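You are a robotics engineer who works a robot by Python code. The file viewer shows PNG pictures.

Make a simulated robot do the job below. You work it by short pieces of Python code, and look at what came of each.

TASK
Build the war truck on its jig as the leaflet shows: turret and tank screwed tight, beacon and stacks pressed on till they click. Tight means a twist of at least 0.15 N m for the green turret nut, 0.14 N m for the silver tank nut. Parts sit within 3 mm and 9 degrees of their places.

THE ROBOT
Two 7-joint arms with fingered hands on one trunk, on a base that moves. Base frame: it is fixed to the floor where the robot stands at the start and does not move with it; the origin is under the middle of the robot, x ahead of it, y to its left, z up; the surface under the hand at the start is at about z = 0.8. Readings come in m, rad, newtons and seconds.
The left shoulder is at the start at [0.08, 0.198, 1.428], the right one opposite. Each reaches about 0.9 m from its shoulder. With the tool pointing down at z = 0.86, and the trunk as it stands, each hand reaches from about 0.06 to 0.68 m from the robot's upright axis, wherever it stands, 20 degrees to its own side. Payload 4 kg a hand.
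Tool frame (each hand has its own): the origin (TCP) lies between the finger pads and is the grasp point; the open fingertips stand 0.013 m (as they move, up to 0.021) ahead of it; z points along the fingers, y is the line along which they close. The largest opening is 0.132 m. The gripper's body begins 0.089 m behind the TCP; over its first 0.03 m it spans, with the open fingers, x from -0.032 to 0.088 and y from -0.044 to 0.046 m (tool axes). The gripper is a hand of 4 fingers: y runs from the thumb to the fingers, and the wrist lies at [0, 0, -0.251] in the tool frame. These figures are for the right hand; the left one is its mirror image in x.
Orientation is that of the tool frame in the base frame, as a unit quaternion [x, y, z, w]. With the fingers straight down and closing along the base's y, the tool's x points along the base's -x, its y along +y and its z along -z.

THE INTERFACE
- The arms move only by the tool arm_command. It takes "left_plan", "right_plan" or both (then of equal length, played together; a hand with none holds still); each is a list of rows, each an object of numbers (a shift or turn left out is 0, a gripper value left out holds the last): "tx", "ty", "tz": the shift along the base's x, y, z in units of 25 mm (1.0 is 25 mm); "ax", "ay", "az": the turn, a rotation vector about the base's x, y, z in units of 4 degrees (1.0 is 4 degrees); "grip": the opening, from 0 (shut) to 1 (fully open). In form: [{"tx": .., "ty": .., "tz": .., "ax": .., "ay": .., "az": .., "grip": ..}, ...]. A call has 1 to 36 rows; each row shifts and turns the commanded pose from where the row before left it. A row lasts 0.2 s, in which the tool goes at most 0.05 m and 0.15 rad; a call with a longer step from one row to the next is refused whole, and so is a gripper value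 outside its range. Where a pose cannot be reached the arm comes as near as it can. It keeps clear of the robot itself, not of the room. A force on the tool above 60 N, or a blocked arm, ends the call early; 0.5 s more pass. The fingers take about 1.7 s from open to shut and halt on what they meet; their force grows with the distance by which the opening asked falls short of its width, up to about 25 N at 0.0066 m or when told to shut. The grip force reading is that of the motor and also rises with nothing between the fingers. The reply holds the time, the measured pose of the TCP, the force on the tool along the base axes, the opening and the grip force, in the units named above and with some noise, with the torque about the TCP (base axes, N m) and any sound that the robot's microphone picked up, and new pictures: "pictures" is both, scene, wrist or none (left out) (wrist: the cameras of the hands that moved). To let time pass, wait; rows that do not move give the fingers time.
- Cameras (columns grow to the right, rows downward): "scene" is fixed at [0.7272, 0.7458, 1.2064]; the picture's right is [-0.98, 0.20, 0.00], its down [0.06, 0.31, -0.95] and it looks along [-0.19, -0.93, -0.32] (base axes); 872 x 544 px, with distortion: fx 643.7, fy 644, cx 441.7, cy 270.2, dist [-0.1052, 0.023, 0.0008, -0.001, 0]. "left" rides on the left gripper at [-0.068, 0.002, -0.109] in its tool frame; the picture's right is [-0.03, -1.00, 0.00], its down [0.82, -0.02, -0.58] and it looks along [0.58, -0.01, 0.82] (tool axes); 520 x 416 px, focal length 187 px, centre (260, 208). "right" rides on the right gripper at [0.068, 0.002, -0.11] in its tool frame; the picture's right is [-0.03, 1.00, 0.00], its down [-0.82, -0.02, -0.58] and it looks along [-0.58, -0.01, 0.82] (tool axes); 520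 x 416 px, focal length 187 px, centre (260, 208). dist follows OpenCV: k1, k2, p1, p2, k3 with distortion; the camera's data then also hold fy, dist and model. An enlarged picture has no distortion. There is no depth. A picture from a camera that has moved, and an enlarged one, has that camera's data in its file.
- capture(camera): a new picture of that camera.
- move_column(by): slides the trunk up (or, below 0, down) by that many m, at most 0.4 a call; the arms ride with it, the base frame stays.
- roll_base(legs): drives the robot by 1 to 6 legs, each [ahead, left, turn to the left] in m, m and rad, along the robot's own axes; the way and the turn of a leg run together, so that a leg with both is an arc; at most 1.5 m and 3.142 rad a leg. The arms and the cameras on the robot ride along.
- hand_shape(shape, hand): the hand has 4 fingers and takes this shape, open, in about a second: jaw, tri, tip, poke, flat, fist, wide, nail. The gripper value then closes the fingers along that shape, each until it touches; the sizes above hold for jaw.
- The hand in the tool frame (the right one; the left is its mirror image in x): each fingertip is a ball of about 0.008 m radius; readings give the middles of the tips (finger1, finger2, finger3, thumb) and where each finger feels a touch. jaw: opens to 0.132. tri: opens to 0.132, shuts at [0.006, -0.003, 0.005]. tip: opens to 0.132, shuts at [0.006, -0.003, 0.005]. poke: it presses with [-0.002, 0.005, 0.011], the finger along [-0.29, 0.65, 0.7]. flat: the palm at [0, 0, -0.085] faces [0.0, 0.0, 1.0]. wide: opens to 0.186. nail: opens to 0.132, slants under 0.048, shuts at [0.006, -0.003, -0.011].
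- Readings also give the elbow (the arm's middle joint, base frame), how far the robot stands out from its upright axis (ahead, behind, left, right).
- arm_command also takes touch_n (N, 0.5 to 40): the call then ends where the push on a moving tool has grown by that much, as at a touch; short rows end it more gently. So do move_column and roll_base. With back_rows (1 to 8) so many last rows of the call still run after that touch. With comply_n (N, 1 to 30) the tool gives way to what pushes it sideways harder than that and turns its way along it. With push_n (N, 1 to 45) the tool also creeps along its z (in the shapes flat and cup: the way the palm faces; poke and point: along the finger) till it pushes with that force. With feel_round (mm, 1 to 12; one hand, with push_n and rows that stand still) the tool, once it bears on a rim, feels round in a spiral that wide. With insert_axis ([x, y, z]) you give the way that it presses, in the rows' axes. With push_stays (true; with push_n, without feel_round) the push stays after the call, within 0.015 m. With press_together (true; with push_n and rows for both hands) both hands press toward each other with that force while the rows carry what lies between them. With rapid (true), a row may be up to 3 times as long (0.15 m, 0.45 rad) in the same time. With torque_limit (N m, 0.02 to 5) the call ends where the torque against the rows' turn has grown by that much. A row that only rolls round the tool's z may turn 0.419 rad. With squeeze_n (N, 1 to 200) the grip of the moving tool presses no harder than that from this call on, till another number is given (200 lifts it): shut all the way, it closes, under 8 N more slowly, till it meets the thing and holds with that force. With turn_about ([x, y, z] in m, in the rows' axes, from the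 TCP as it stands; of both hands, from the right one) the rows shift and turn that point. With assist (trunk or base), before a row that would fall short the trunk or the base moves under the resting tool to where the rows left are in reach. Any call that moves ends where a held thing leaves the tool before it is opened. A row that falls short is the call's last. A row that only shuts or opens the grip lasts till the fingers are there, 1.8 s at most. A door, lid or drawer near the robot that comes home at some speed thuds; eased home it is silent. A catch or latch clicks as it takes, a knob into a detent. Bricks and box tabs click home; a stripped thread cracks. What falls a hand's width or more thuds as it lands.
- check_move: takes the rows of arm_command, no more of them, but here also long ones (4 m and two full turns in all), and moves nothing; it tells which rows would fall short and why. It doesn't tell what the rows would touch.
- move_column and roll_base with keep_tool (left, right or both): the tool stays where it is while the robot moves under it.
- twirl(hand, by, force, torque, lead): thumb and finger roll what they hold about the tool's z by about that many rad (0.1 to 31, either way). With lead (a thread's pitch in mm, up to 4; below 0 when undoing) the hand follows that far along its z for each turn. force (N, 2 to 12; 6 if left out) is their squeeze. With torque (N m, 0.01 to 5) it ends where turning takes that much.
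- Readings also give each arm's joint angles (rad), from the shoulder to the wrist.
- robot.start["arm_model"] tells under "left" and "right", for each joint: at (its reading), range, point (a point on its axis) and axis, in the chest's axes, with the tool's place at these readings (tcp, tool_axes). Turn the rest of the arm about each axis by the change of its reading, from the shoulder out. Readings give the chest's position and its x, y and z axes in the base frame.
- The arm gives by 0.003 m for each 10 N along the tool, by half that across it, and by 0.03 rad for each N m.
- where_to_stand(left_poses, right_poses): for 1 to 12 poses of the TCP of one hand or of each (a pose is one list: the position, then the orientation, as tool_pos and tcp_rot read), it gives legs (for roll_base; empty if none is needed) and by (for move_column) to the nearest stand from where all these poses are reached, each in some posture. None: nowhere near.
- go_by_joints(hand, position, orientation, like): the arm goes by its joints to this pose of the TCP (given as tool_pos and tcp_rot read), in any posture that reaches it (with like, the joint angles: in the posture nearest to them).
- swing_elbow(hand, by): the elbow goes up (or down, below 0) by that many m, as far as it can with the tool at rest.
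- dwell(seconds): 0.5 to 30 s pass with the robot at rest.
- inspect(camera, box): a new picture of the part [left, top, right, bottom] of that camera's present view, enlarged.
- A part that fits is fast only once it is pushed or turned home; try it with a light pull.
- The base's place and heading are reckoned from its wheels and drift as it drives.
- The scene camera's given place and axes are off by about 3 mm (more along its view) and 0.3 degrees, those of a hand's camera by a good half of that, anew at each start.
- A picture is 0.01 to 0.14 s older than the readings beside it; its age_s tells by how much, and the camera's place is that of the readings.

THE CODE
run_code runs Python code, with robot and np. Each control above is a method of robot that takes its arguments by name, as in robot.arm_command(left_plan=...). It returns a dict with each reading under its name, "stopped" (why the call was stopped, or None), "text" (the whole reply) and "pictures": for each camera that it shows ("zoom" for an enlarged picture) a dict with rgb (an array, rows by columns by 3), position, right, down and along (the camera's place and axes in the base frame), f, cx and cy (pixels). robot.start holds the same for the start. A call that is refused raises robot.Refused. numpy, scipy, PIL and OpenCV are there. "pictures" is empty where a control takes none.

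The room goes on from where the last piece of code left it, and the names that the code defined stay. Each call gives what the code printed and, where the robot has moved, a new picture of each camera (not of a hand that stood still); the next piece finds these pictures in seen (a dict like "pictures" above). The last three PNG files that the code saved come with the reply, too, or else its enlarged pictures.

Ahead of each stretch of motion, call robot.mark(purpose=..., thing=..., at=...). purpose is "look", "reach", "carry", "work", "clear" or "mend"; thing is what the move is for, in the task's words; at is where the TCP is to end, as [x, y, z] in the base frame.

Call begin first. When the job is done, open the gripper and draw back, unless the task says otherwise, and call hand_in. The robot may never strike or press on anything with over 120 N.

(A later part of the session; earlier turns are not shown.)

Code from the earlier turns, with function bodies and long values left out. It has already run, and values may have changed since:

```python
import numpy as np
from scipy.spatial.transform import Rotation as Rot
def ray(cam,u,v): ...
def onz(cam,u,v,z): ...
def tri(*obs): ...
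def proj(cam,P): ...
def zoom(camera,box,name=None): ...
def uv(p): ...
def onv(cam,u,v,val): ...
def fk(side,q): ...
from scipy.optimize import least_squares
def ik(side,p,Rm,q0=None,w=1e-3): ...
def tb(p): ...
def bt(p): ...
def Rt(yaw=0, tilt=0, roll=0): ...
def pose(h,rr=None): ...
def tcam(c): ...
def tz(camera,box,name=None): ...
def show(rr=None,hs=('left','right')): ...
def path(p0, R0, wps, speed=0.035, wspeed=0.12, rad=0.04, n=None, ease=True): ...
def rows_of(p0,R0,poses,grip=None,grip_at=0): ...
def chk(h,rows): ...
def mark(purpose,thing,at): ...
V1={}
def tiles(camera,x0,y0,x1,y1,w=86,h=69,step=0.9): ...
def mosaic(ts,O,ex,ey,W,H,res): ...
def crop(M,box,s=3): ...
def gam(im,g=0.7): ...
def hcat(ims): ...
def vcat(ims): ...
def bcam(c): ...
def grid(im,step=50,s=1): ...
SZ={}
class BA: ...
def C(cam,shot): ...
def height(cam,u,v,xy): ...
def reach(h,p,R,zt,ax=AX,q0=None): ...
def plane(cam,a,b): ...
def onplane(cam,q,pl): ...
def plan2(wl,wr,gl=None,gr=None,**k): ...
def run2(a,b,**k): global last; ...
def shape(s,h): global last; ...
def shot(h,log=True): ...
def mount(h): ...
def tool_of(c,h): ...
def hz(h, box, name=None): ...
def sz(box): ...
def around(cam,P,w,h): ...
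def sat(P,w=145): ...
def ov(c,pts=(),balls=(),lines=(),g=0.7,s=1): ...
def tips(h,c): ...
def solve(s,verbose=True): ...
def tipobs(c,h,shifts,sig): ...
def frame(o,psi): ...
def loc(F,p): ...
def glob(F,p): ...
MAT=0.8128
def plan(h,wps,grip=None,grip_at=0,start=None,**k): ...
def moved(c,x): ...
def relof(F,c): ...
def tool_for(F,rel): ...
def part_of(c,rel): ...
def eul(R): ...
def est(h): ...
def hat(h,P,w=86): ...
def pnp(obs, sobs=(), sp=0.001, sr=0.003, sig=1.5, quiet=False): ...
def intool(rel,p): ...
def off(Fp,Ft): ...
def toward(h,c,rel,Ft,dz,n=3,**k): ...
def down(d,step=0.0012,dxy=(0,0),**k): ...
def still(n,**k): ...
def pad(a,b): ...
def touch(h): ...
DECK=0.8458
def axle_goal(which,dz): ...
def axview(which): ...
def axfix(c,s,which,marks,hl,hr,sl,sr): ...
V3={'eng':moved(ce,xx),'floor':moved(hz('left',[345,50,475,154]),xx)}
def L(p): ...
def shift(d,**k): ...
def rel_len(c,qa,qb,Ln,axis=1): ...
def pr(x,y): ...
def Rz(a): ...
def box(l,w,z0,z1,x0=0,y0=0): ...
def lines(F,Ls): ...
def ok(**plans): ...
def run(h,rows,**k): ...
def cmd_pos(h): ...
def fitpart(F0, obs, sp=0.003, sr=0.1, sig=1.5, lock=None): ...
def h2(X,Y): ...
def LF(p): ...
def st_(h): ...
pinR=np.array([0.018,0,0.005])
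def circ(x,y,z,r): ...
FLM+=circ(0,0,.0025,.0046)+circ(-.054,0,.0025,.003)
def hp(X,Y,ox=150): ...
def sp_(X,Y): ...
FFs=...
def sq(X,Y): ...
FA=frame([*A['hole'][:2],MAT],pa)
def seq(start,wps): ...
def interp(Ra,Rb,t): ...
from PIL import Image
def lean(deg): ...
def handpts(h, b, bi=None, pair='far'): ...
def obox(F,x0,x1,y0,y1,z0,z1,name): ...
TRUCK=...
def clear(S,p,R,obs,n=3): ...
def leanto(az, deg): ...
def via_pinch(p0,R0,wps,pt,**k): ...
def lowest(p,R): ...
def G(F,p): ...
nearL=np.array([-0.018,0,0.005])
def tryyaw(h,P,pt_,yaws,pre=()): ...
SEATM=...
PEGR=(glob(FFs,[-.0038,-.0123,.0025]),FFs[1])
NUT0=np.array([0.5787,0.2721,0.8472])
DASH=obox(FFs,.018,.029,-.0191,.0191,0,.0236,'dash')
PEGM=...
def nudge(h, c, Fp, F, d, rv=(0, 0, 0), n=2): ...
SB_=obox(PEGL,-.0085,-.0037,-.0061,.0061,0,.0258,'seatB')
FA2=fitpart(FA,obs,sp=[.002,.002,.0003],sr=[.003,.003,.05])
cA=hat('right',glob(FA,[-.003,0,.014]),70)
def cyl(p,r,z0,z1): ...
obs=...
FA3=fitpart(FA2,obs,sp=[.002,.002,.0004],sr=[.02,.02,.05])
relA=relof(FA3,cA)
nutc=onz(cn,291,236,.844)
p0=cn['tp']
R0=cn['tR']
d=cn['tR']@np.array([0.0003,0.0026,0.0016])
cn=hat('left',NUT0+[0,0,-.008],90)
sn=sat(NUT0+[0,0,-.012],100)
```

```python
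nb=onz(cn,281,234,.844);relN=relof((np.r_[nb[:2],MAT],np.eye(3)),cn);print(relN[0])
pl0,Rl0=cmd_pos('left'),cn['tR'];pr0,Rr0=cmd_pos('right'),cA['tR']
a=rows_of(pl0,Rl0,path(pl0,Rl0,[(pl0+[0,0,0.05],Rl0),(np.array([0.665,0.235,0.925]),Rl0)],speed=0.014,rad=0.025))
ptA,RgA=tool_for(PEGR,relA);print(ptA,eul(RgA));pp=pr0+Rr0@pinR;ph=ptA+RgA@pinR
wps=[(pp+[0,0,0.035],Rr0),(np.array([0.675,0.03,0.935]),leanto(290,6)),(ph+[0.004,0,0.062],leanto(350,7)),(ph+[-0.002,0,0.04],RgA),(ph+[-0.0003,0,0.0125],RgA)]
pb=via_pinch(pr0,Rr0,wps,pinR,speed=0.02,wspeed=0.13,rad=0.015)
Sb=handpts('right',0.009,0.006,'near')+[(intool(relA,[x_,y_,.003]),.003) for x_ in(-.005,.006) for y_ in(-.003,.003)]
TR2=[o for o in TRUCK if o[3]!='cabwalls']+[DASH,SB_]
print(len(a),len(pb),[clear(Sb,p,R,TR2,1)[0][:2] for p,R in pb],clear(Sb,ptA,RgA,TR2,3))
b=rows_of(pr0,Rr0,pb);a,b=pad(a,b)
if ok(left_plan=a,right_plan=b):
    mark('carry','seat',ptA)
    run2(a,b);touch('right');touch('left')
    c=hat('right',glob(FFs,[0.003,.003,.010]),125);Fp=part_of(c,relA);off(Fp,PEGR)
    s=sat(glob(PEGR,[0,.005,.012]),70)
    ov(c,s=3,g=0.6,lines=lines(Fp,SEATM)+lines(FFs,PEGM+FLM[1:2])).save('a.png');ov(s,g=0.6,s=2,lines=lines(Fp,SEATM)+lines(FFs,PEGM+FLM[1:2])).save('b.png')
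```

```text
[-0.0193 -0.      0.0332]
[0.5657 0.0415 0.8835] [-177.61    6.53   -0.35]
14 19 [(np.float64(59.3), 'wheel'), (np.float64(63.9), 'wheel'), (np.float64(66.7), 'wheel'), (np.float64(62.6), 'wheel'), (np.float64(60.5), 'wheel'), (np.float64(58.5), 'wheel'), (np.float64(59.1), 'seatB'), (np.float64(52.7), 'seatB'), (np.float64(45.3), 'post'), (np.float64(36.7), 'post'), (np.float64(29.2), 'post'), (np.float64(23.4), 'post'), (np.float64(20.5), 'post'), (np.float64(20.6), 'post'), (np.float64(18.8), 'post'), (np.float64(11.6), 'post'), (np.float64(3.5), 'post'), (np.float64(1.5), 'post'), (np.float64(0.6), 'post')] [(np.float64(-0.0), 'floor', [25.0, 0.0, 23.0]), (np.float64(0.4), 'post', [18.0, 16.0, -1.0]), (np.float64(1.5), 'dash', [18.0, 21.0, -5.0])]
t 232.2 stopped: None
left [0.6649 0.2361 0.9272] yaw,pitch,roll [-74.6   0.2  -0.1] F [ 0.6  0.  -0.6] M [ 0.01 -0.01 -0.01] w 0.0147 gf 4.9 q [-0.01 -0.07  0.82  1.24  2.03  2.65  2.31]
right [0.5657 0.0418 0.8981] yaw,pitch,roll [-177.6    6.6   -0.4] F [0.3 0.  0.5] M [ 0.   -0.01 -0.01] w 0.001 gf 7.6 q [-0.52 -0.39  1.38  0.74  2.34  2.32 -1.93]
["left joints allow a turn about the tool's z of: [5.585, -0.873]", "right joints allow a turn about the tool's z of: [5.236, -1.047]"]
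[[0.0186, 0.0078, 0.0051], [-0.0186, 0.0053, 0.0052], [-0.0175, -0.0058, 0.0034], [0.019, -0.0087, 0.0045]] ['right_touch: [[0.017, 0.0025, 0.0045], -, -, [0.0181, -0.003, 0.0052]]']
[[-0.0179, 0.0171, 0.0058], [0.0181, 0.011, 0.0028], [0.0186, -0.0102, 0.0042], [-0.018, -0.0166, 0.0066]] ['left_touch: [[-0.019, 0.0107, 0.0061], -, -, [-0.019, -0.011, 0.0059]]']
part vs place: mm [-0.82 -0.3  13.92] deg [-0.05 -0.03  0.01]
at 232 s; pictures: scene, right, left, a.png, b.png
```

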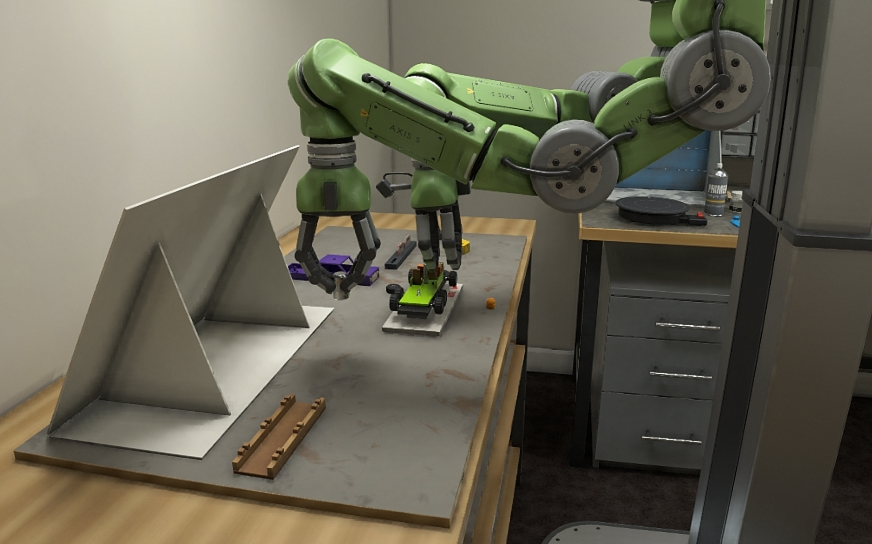

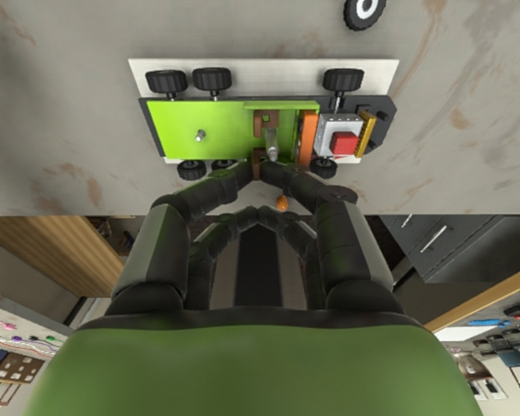

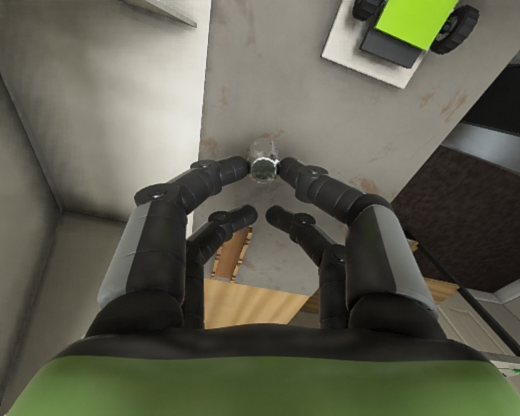

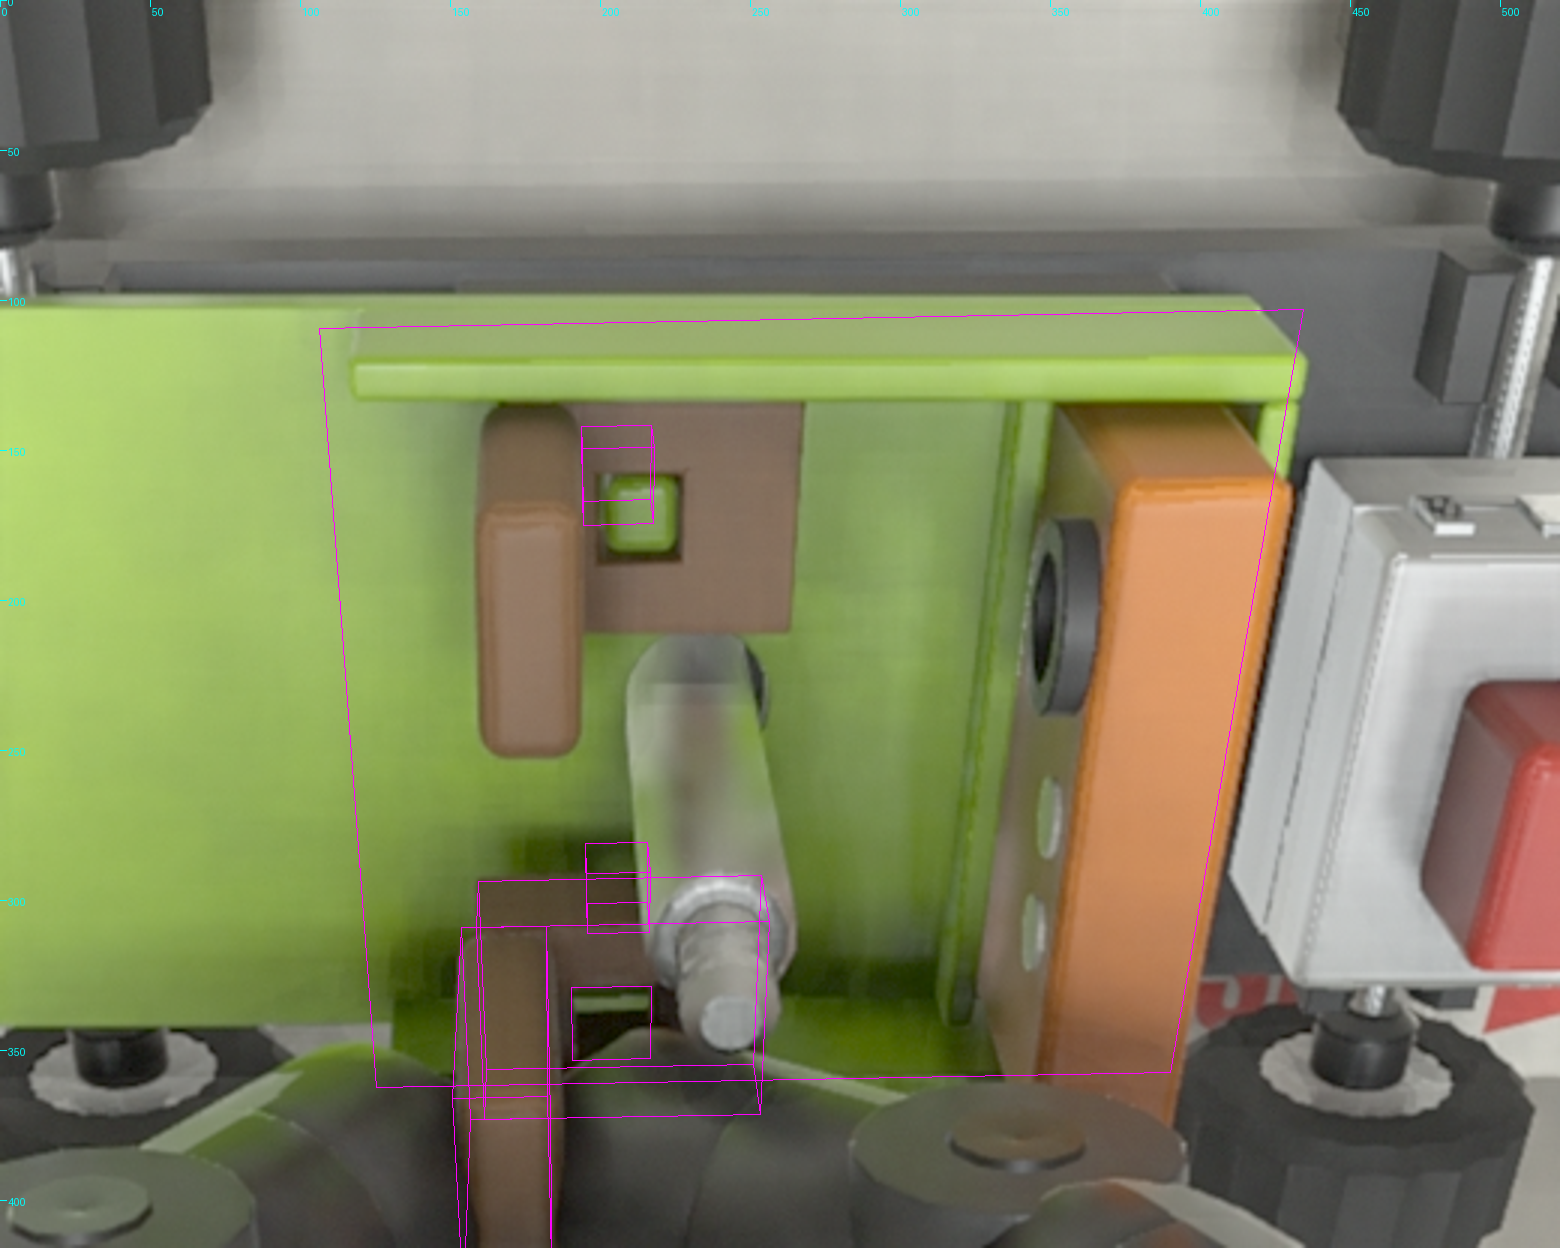

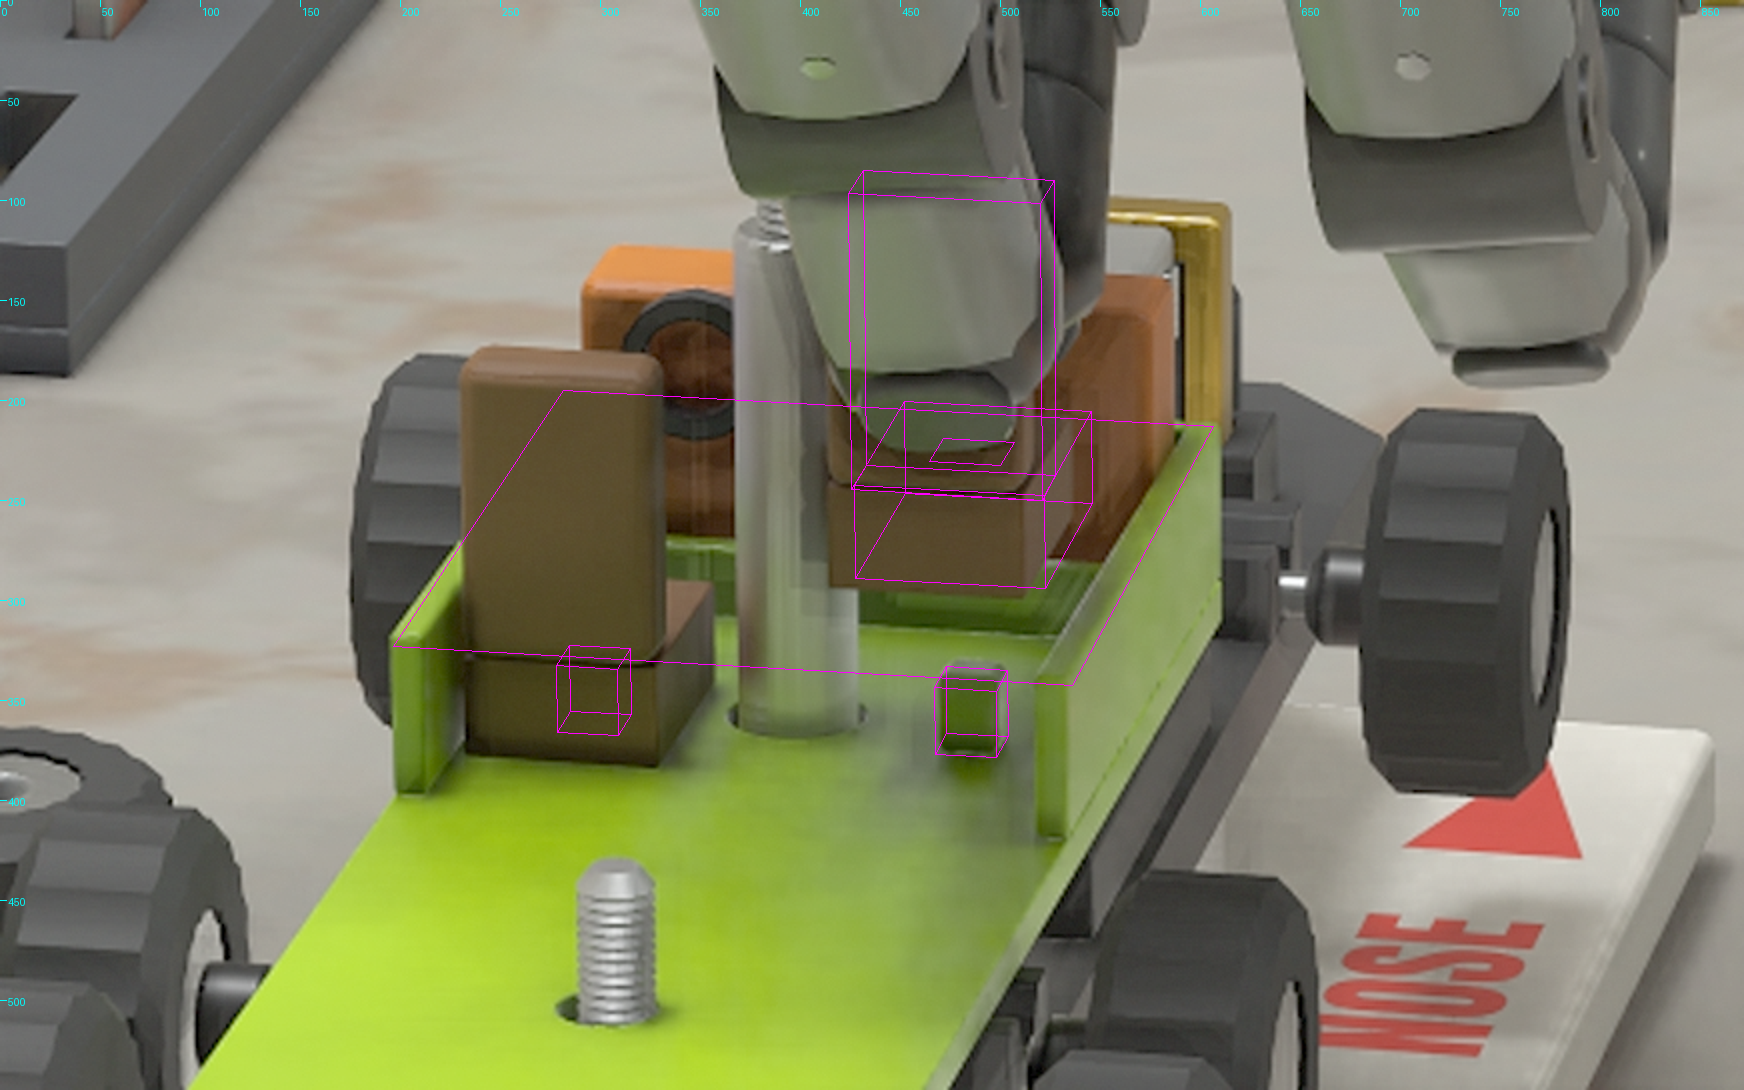

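```python
def joint(F0,c,rel,fobs,pobs,sF=(.0015,.0015,.0002,.002,.002,.03),sh=(.001,.003),sp=(.0005,.02),sig=1.2,quiet=False):
    # fobs/pobs: (cam or 'h', A mm, B mm|None, px) on the fixed thing / on the held part
    def mk(x):
        F=(F0[0]+x[:3],Rot.from_rotvec(x[3:6]).as_matrix()@F0[1]);cm=moved(c,x[6:12])
        r=(rel[0]+x[12:15],Rot.from_rotvec(x[15:18]).as_matrix()@rel[1]);return F,cm,r
    def f(x):
        F,cm,r=mk(x);Fp=part_of(cm,r);o=[]
        for FF,obs in((F,fobs),(Fp,pobs)):
            for cam,A,Bq,q in obs:
                if isinstance(cam,str): cam=cm
                elif 'tp' in cam and cam.get('same'): cam=moved(cam,x[6:12])
                a=proj(cam,G(FF,A))
                if Bq is None: o+=list(a-q)
                else:
                    b=proj(cam,G(FF,Bq));d=(b-a)/np.linalg.norm(b-a);w=np.array(q)-a;o.append(d[0]*w[1]-d[1]*w[0])
        return np.r_[np.array(o)/sig,x[:6]/np.array(sF),x[6:9]/sh[0],x[9:12]/sh[1],x[12:15]/sp[0],x[15:18]/sp[1]]
    so=least_squares(f,np.zeros(18),x_scale=1e-3,loss='soft_l1',f_scale=1.5)
    if not quiet: print('res',(so.fun[:-18]*sig).round(1),'\nx',(so.x*1000).round(1))
    return (*mk(so.x),so.x[6:12])
fobs=[('h',(-19.3,21.8,12.7),None,(117,119.5)),('h',(31.2,21.8,12.7),None,(435.5,118)),('h',(-3.8,12.3,7),None,(213.5,171.5)),('h',(-19.3,-19.6,2.5),None,(131,332.5)),
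(s,(-19.3,21.8,2.5),None,(198,397.5)),(s,(-19.3,21.8,12.7),None,(196,318)),(s,(-19.3,-21.8,2.5),None,(533,420)),(s,(31.2,-21.8,12.7),None,(610,212)),(s,(-5.7,-10.4,2.5),None,(470,375)),(s,(-5.7,-14.2,2.5),None,(499,377))]
pobs=[(s,(-7.65,6.1,0),None,(415,293.5)),(s,(-7.65,-6.1,0),None,(511,299)),(s,(-7.65,6.1,6.2),None,(414,243)),(s,(-7.65,-6.1,6.2),None,(511,248)),('h',(-7.65,6.1,0),None,(159,294.5)),('h',(-7.65,6.1,0),(8.95,6.1,0),(213,293)),('h',(-2.3,2.3,6.2),None,(190.5,331)),('h',(2.3,2.3,6.2),None,(217,330.5))]
FF2,cm,relA2,x=joint(FFs,c,relA,fobs,pobs)
off(FF2,FFs);PEGR=(glob(FF2,[-.0038,-.0123,.0025]),FF2[1]);off(part_of(cm,relA2),PEGR)
print(loc(FF2,onz(cm,242,341,DECK+.0504))*1000, loc(FF2,cm['tp']+cm['tR']@[.018,.008,.005])*1000,cmd_pos('right'),cm['tp'])
Image.new('RGB',(8,8)).save('a.png')
```

```text
res [-0.8 -0.5  2.3  0.3 -0.9  0.6  0.7  1.2 -0.3 -1.6  0.2  2.1  2.1 -2.2  0.4  1.2 -1.6  0.7 -1.4  0.5  0.7 -2.8 -0.4 -2.6  1.4  1.2 -0.5  1.8  0.1
 -0.1 -0.4 -0.3 -1.  -0.3 -0.9] 
x [ -0.   -0.5   0.   -0.8   0.2 -16.2   1.6   0.4   0.   -0.6   0.1  -0.1  -0.2  -0.1   0.2   5.    3.6   2.8]
part vs place: mm [ 0.53 -0.02  0.03] deg [-0.01 -0.05 -0.93]
part vs place: mm [-1.63  1.03 13.7 ] deg [0.15 0.25 0.74]
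[-0.4015 -0.4018 43.3832] [ -2.3243 -12.8925  37.6357] [0.5649 0.0419 0.8961] [0.567  0.0427 0.8975]
at 232 s; pictures: scene, a.png
```

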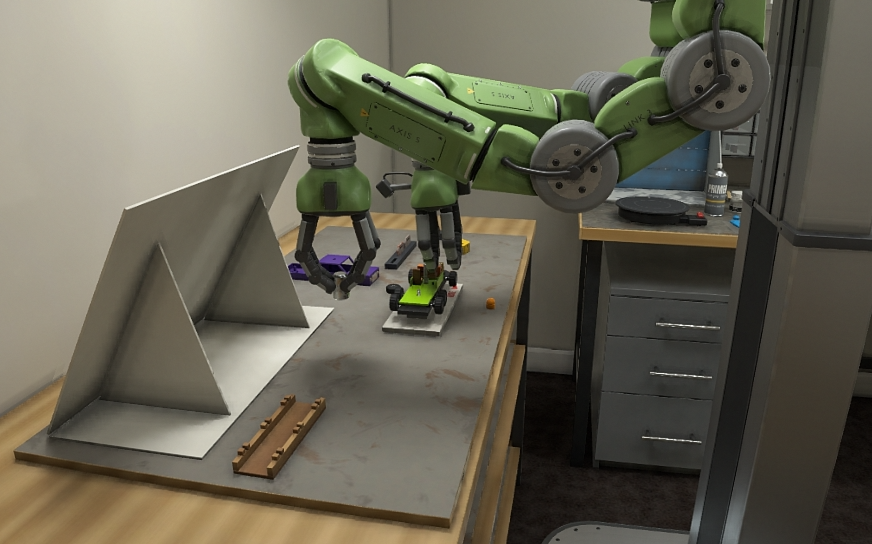

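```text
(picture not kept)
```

```python
relA=relA2
run('right',nudge('right',cm,part_of(cm,relA),PEGR,[.0015,-.0005,-.0015],(0,0,-.7),1)+down(.0048,.0016),touch_n=2.0)
c=hat('right',glob(FFs,[0.003,.003,.010]),125);s=sat(glob(PEGR,[0,.005,.012]),70)
cm=moved(c,x);Fp=part_of(cm,relA);off(Fp,PEGR)
ov(cm,s=3,g=0.6,lines=lines(Fp,SEATM)+lines(FF2,PEGM+FLM[1:2])).save('a.png');ov(s,g=0.6,s=2,lines=lines(Fp,SEATM)+lines(FF2,PEGM)).crop((600,300,1300,900)).save('b.png')
```

```text
t 233.5 stopped: None
right [0.563  0.039  0.8902] yaw,pitch,roll [-178.     6.6   -0.3] F [0.  0.  0.1] M [ 0.   -0.01  0.  ] w 0.001 gf 7.5 q [-0.52 -0.4   1.36  0.75  2.36  2.29 -1.91]
["right joints allow a turn about the tool's z of: [5.236, -1.222]"]
part vs place: mm [ 1.4  -0.76  6.24] deg [0.14 0.28 0.24]
at 233 s; pictures: scene, right, a.png, b.png
```

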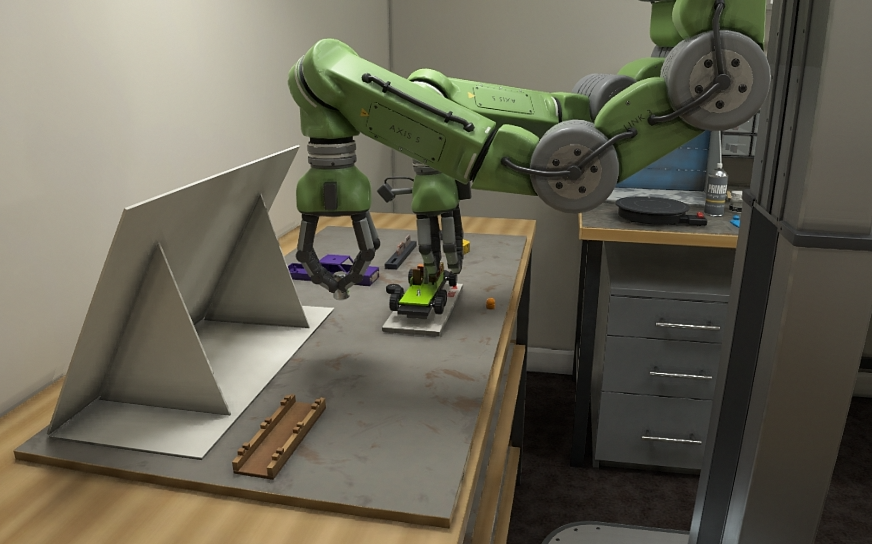

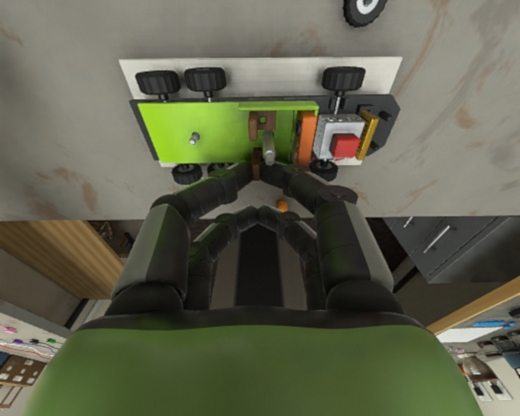

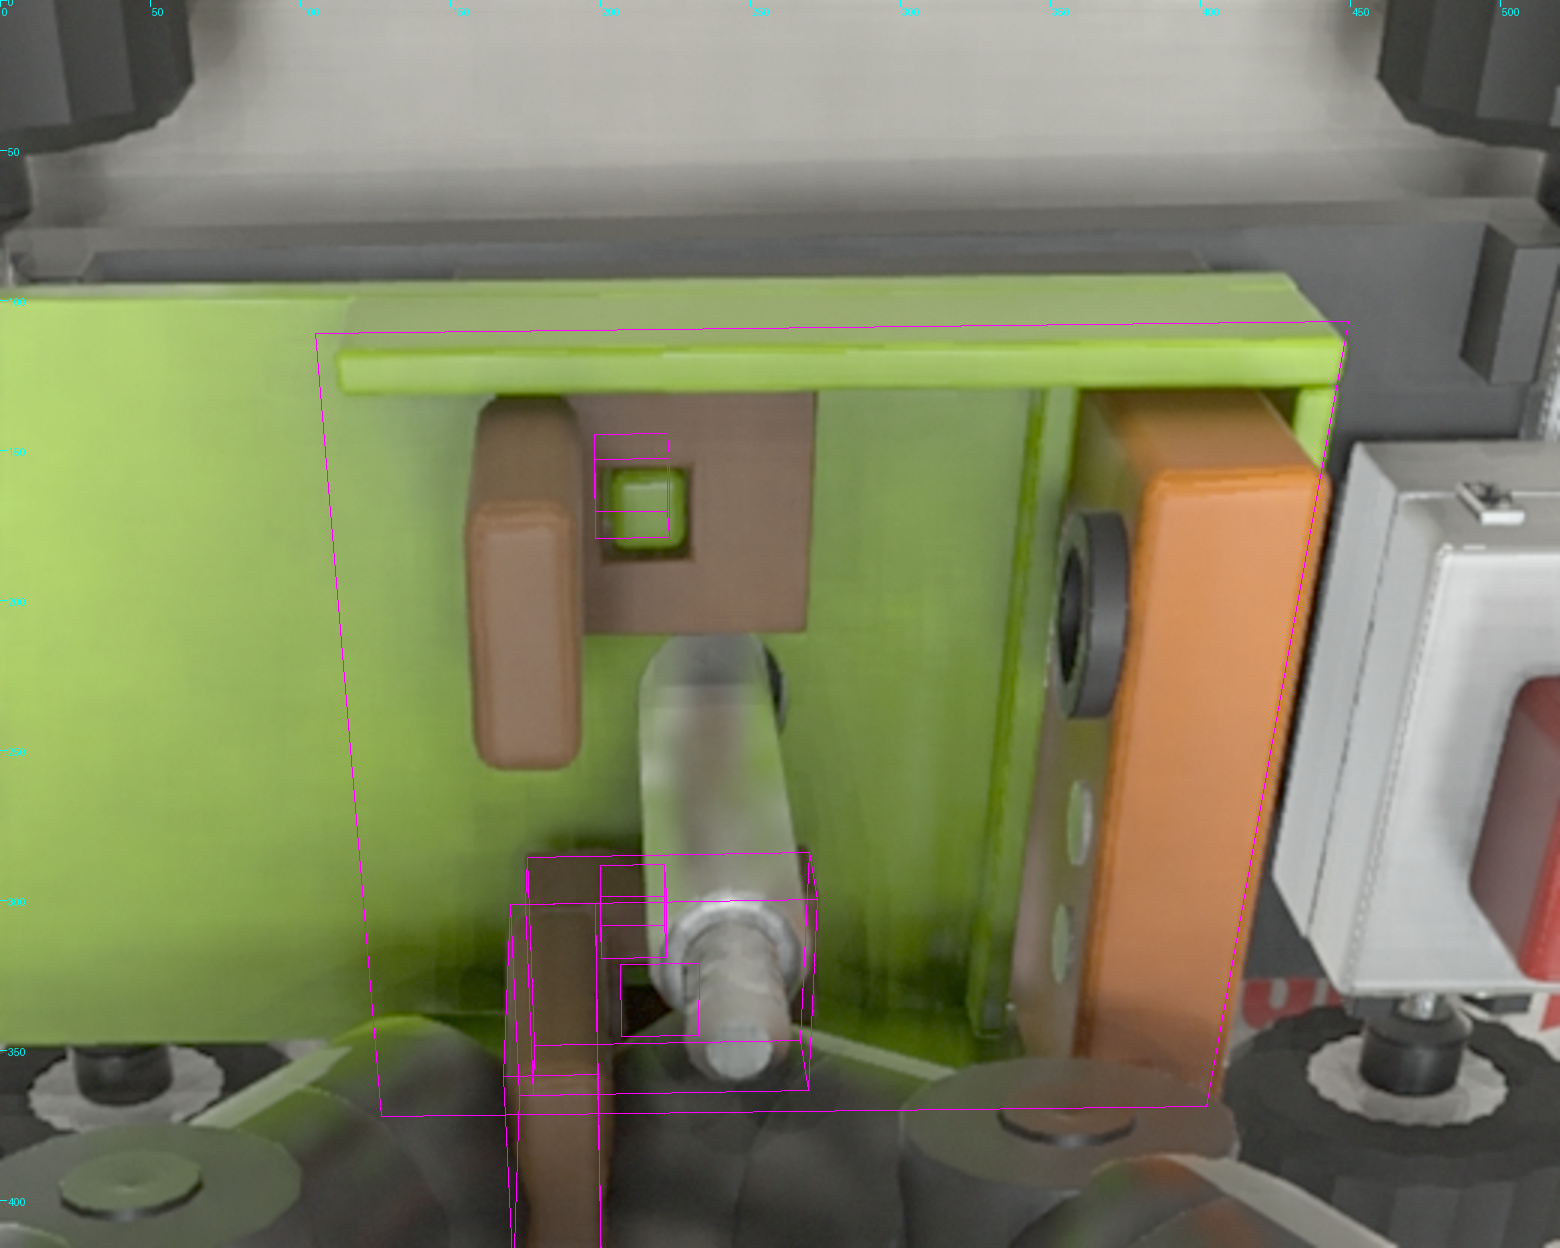

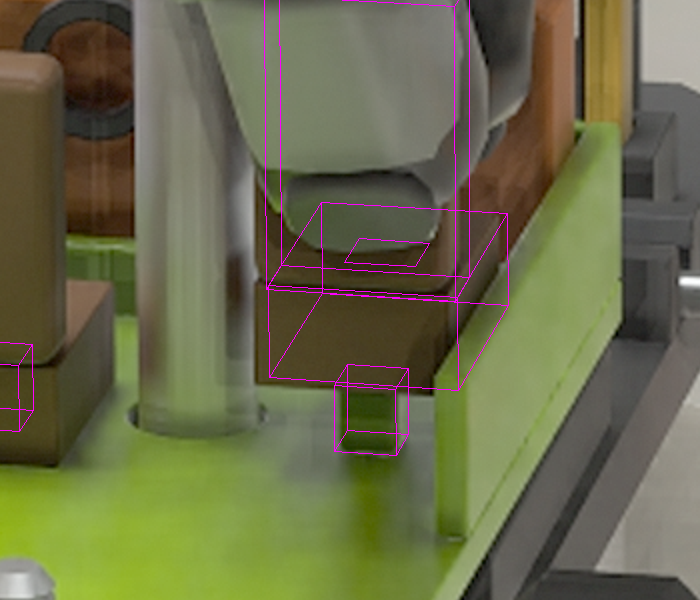

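```python
fobs=[('h',(-19.3,21.8,12.7),None,(112,116.5)),('h',(31.2,21.8,12.7),None,(448.5,112.5)),('h',(-3.8,12.3,7),None,(216.3,169.7)),('h',(-.4,-.4,43.4),None,(246,351))]
pobs=[(s,(-7.65,6.1,0),None,(428,342)),(s,(-7.65,6.1,6.2),None,(427.5,291.5)),(s,(-7.65,-6.1,6.2),None,(524.5,296)),('h',(-7.65,6.1,0),(8.95,6.1,0),(200,283.5)),('h',(-2.3,2.3,6.2),None,(204,321)),('h',(8.95,6.1,0),None,(268.5,282))]
_,cm,relA2,x=joint(FF2,c,relA,fobs,pobs,sF=(1e-5,)*6,sh=(.0012,.003),sp=(.0003,.01))
Fp=part_of(cm,relA2);off(Fp,PEGR);print(cmd_pos('right'),cm['tp'])
Image.new('RGB',(8,8)).save('a.png')
```

```text
res [ 0.1 -0.6  2.1 -0.3 -1.2  0.4 -1.4 -1.3 -0.  -3.3 -0.   1.  -2.2  1.5 -1.7  1.7  0.1 -0.2  0.9] 
x [ -0.   -0.    0.    0.   -0.    0.    2.4   1.1   0.5  -1.3   1.6   0.9   0.1  -0.2   0.1   1.   -3.8 -14.9]
part vs place: mm [0.55 0.02 6.58] deg [-0.17  0.39  1.14]
[0.5644 0.0407 0.8898] [0.566  0.0405 0.8905]
at 233 s; pictures: scene, a.png
```

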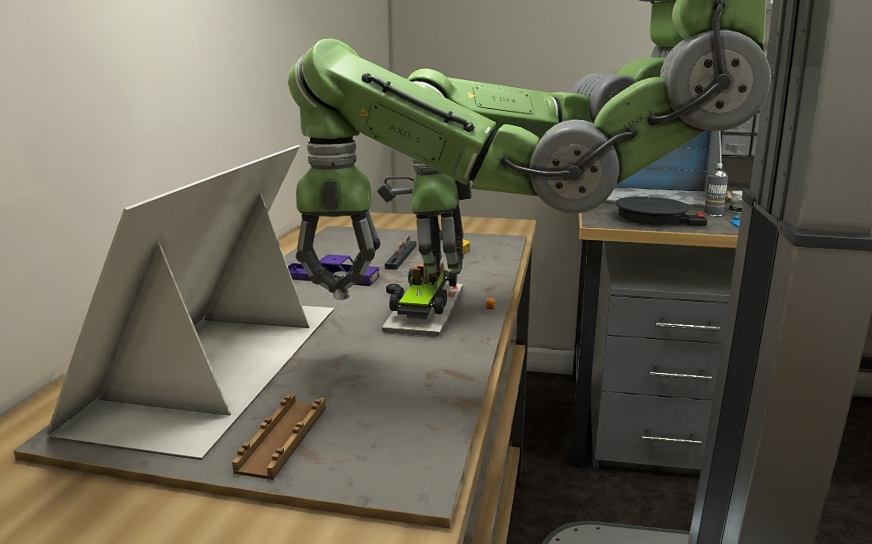

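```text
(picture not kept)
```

```python
relA=relA2;z0=cmd_pos('right')[2]
dxy=PEGR[1]@np.array([-.0005,0,0])
run('right',down(.008,.001,dxy=dxy[:2]),touch_n=2.0);touch('right');print('sank',z0-cmd_pos('right')[2])
c=hat('right',glob(FFs,[0.003,.003,.010]),125);s=sat(glob(PEGR,[0,.005,.012]),70)
ov(c,s=2,g=0.6).save('a.png');ov(s,g=0.6,s=2,lines=lines(PEGR,SEATM)).crop((600,300,1300,900)).save('b.png')
```

```text
t 234.6 stopped: stopped in row 3 (right hand): the force on the tool changed by as much as was asked; the commanded pose now lies on the row's line, as far along as the tool got
right [0.5633 0.0398 0.8895] yaw,pitch,roll [-178.     6.6   -0.3] F [0.5 0.2 0.7] M [ 0.    0.   -0.01] w 0.0014 gf 8.2 q [-0.52 -0.39  1.35  0.75  2.36  2.29 -1.91]
["right joints allow a turn about the tool's z of: [5.236, -1.222]", "stopped in row 3 (right hand): the force on the tool changed by as much as was asked; the commanded pose now lies on the row's line, as far along as the tool got"]
[[0.0186, 0.0078, 0.0051], [-0.0186, 0.0053, 0.0052], [-0.0175, -0.0058, 0.0034], [0.019, -0.0087, 0.0045]] ['right_touch: [[0.0186, 0.0018, 0.0053], -, -, [0.0186, -0.0031, 0.0048]]']
sank 0.0009999999999998899
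at 235 s; pictures: scene, a.png, b.png
```

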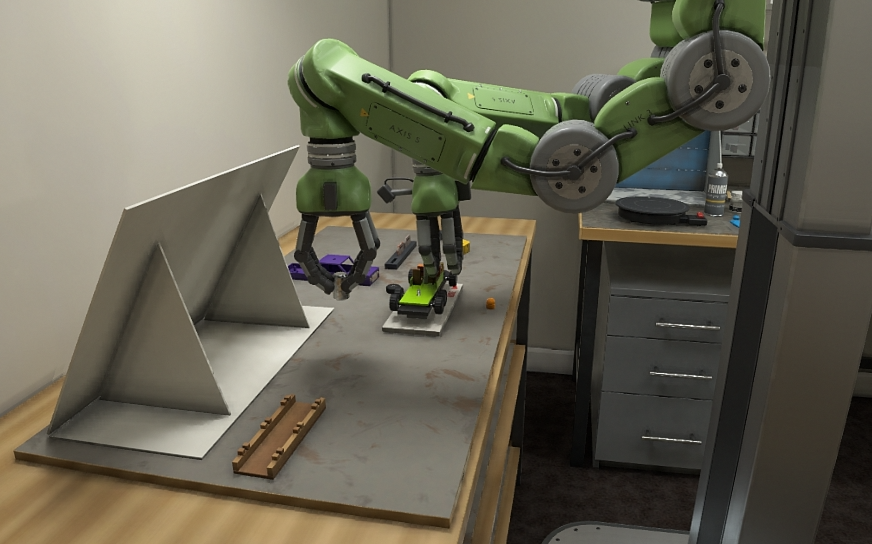

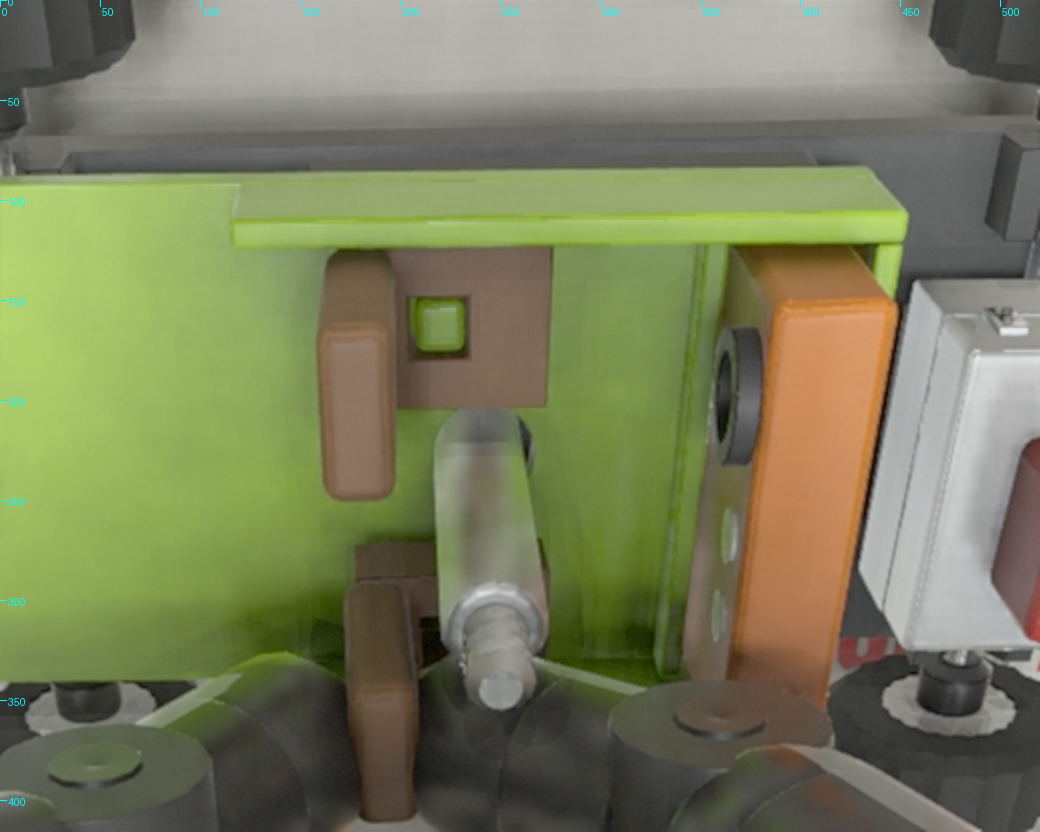

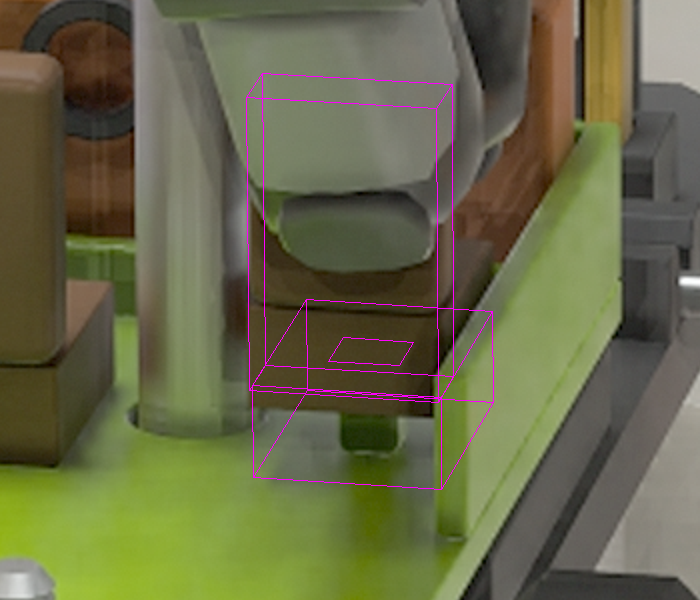

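```python
fobs=[('h',(-19.3,21.8,12.7),None,(115.5,109.5)),('h',(31.2,21.8,12.7),None,(453.5,105)),('h',(-3.8,12.3,7),None,(220,162.5)),('h',(-.4,-.4,43.4),None,(250.5,344))]
pobs=[(s,(-7.65,6.1,0),None,(425.5,353.5)),(s,(-7.65,6.1,6.2),None,(425,303)),(s,(-7.65,6.1,0),(-7.65,-6.1,0),(510,358)),('h',(-7.65,6.1,0),None,(178,272)),('h',(8.95,6.1,0),None,(271,269)),('h',(8.95,6.1,6.2),None,(274.5,286)),('h',(-2.3,2.3,6.2),None,(209.5,309))]
_,cm,relA2,x=joint(FF2,c,relA,fobs,pobs,sF=(1e-5,)*6,sh=(.0012,.003),sp=(.0005,.02))
Fp=part_of(cm,relA2);off(Fp,PEGR);print(cmd_pos('right'),cm['tp'])
Image.new('RGB',(8,8)).save('a.png')
```

```text
res [ 0.2 -0.6  2.6 -0.1 -0.6  0.5 -1.4  0.2 -0.5 -1.8  0.2  2.5  0.5 -0.1  0.9  0.5  0.8 -0.1 -0.5 -0.2 -0.8] 
x [-0.  -0.  -0.   0.   0.   0.   2.1  1.   0.  -2.  -0.8 -0.9 -0.  -0.1  0.5  3.3 12.6  1.3]
part vs place: mm [0.41 0.38 4.74] deg [0.65 0.57 0.99]
[0.5646 0.0412 0.8888] [0.5664 0.0406 0.8892]
at 235 s; pictures: scene, a.png
```

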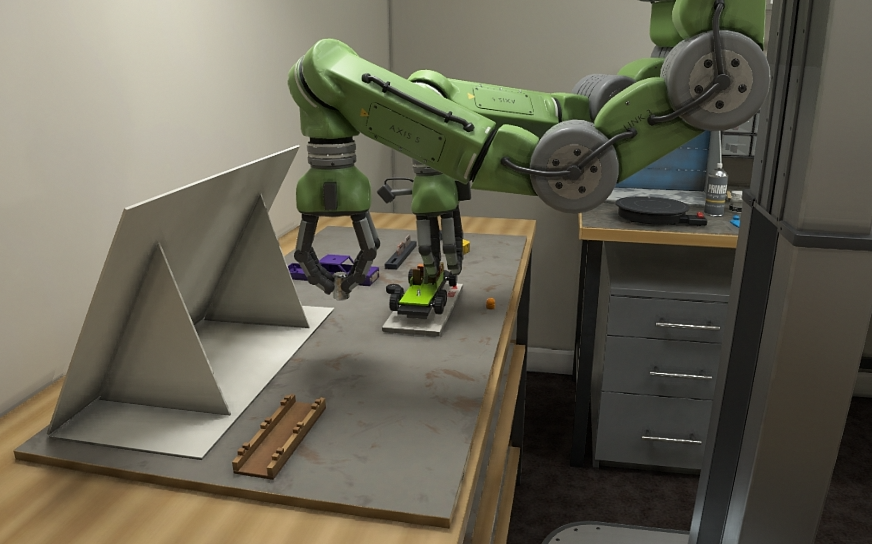

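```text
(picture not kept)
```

```python
z0=cmd_pos('right')[2]
run('right',[shift(PEGR[1]@np.array([-.0007,-.0005,.0002]))]+still(1)+down(.0064,.0008),touch_n=2.0);touch('right');print('sank',z0-cmd_pos('right')[2])
c=hat('right',glob(FFs,[0.003,.003,.010]),125);s=sat(glob(PEGR,[0,.005,.012]),70)
ov(c,s=2,g=0.6).save('a.png');ov(s,g=0.6,s=2,lines=lines(PEGR,SEATM)).crop((600,300,1300,900)).save('b.png')
```

```text
t 237.1 stopped: None
right [0.5641 0.0416 0.8854] yaw,pitch,roll [-178.1    6.7   -0.2] F [-0.1  0.6  1.1] M [ 0.05 -0.04  0.  ] w 0.0014 gf 7.4 q [-0.52 -0.38  1.34  0.76  2.37  2.27 -1.89]
["right joints allow a turn about the tool's z of: [5.236, -1.222]"]
[[0.0186, 0.0078, 0.0051], [-0.0186, 0.0053, 0.0052], [-0.0175, -0.0058, 0.0034], [0.019, -0.0087, 0.0045]] ['right_touch: [[0.0184, 0.0024, 0.0054], -, -, [0.0184, -0.0031, 0.0049]]']
sank 0.006084033392552701
at 237 s; pictures: scene, right, a.png, b.png
```

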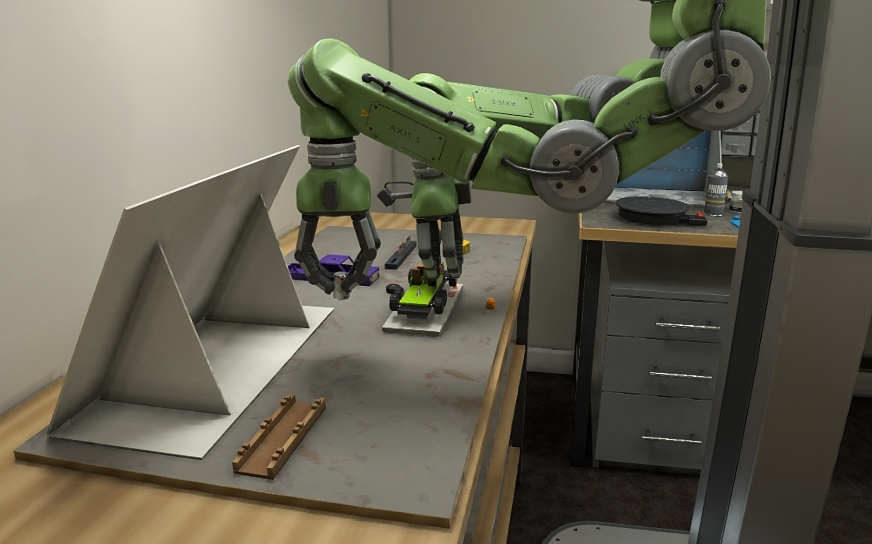

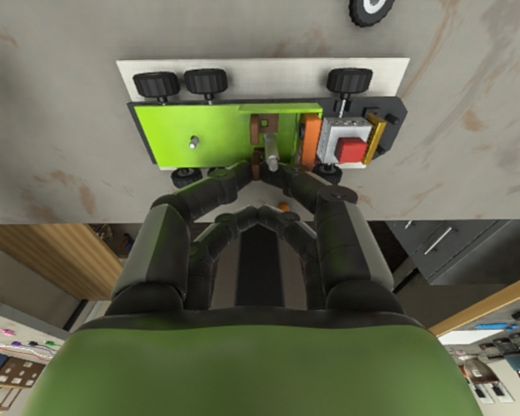

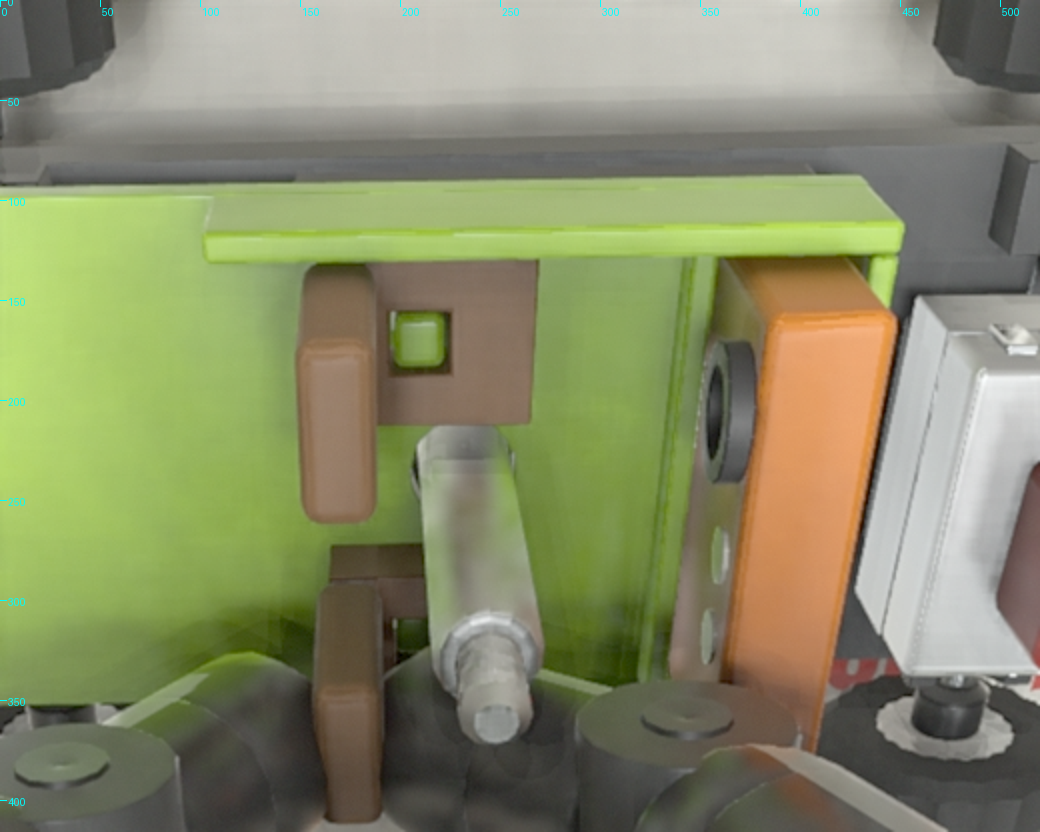

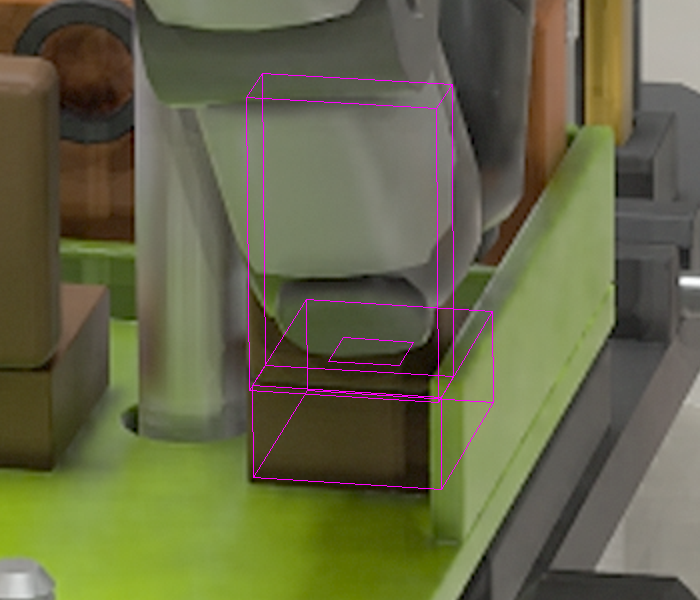

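```python
mark('clear','seat',ptA+[-0.003,0,0.045])
run('right',[dict(grip=0.085,tz=0.012)]+still(1));touch('right')
c=hat('right',glob(FFs,[0.003,.003,.010]),125)
sb=sat(np.array([0.805,-0.076,0.825]),120)
ov(c,s=2,g=0.6).save('a.png');ov(sb,g=0.55,s=2).save('b.png')
print(type(V1),type(V3),type(SZ), list(V3.keys())[:12] if isinstance(V3,dict) else len(V3), list(V1.keys())[:12] if isinstance(V1,dict) else len(V1))
```

```text
t 238.9 stopped: None
right [0.5641 0.0412 0.8849] yaw,pitch,roll [-178.1    6.6   -0.4] F [ 0.8 -0.   0.4] M [-0.02 -0.01 -0.02] w 0.0119 gf 0.0 q [-0.52 -0.38  1.33  0.76  2.37  2.27 -1.89]
["right joints allow a turn about the tool's z of: [5.236, -1.222]"]
[[0.0181, 0.0143, 0.0052], [-0.0176, 0.0128, 0.0052], [-0.0181, -0.0127, 0.0044], [0.0187, -0.0124, 0.0047]] []
<class 'dict'> <class 'dict'> <class 'dict'> ['eng', 'floor', 'seats_raw', 'body_raw', 'beacon_raw', 'seats', 'body', 'beacon', 'tank_raw', 'floor2_raw', 'ram_raw', 'seatsR_raw'] ['Lfull', 'Rfull', 'jig', 'floor', 'seats', 'body', 'rack', 'frame', 'eng', 'Rstack', 'Rrack', 'Rchas']
at 239 s; pictures: scene, right, a.png, b.png
```

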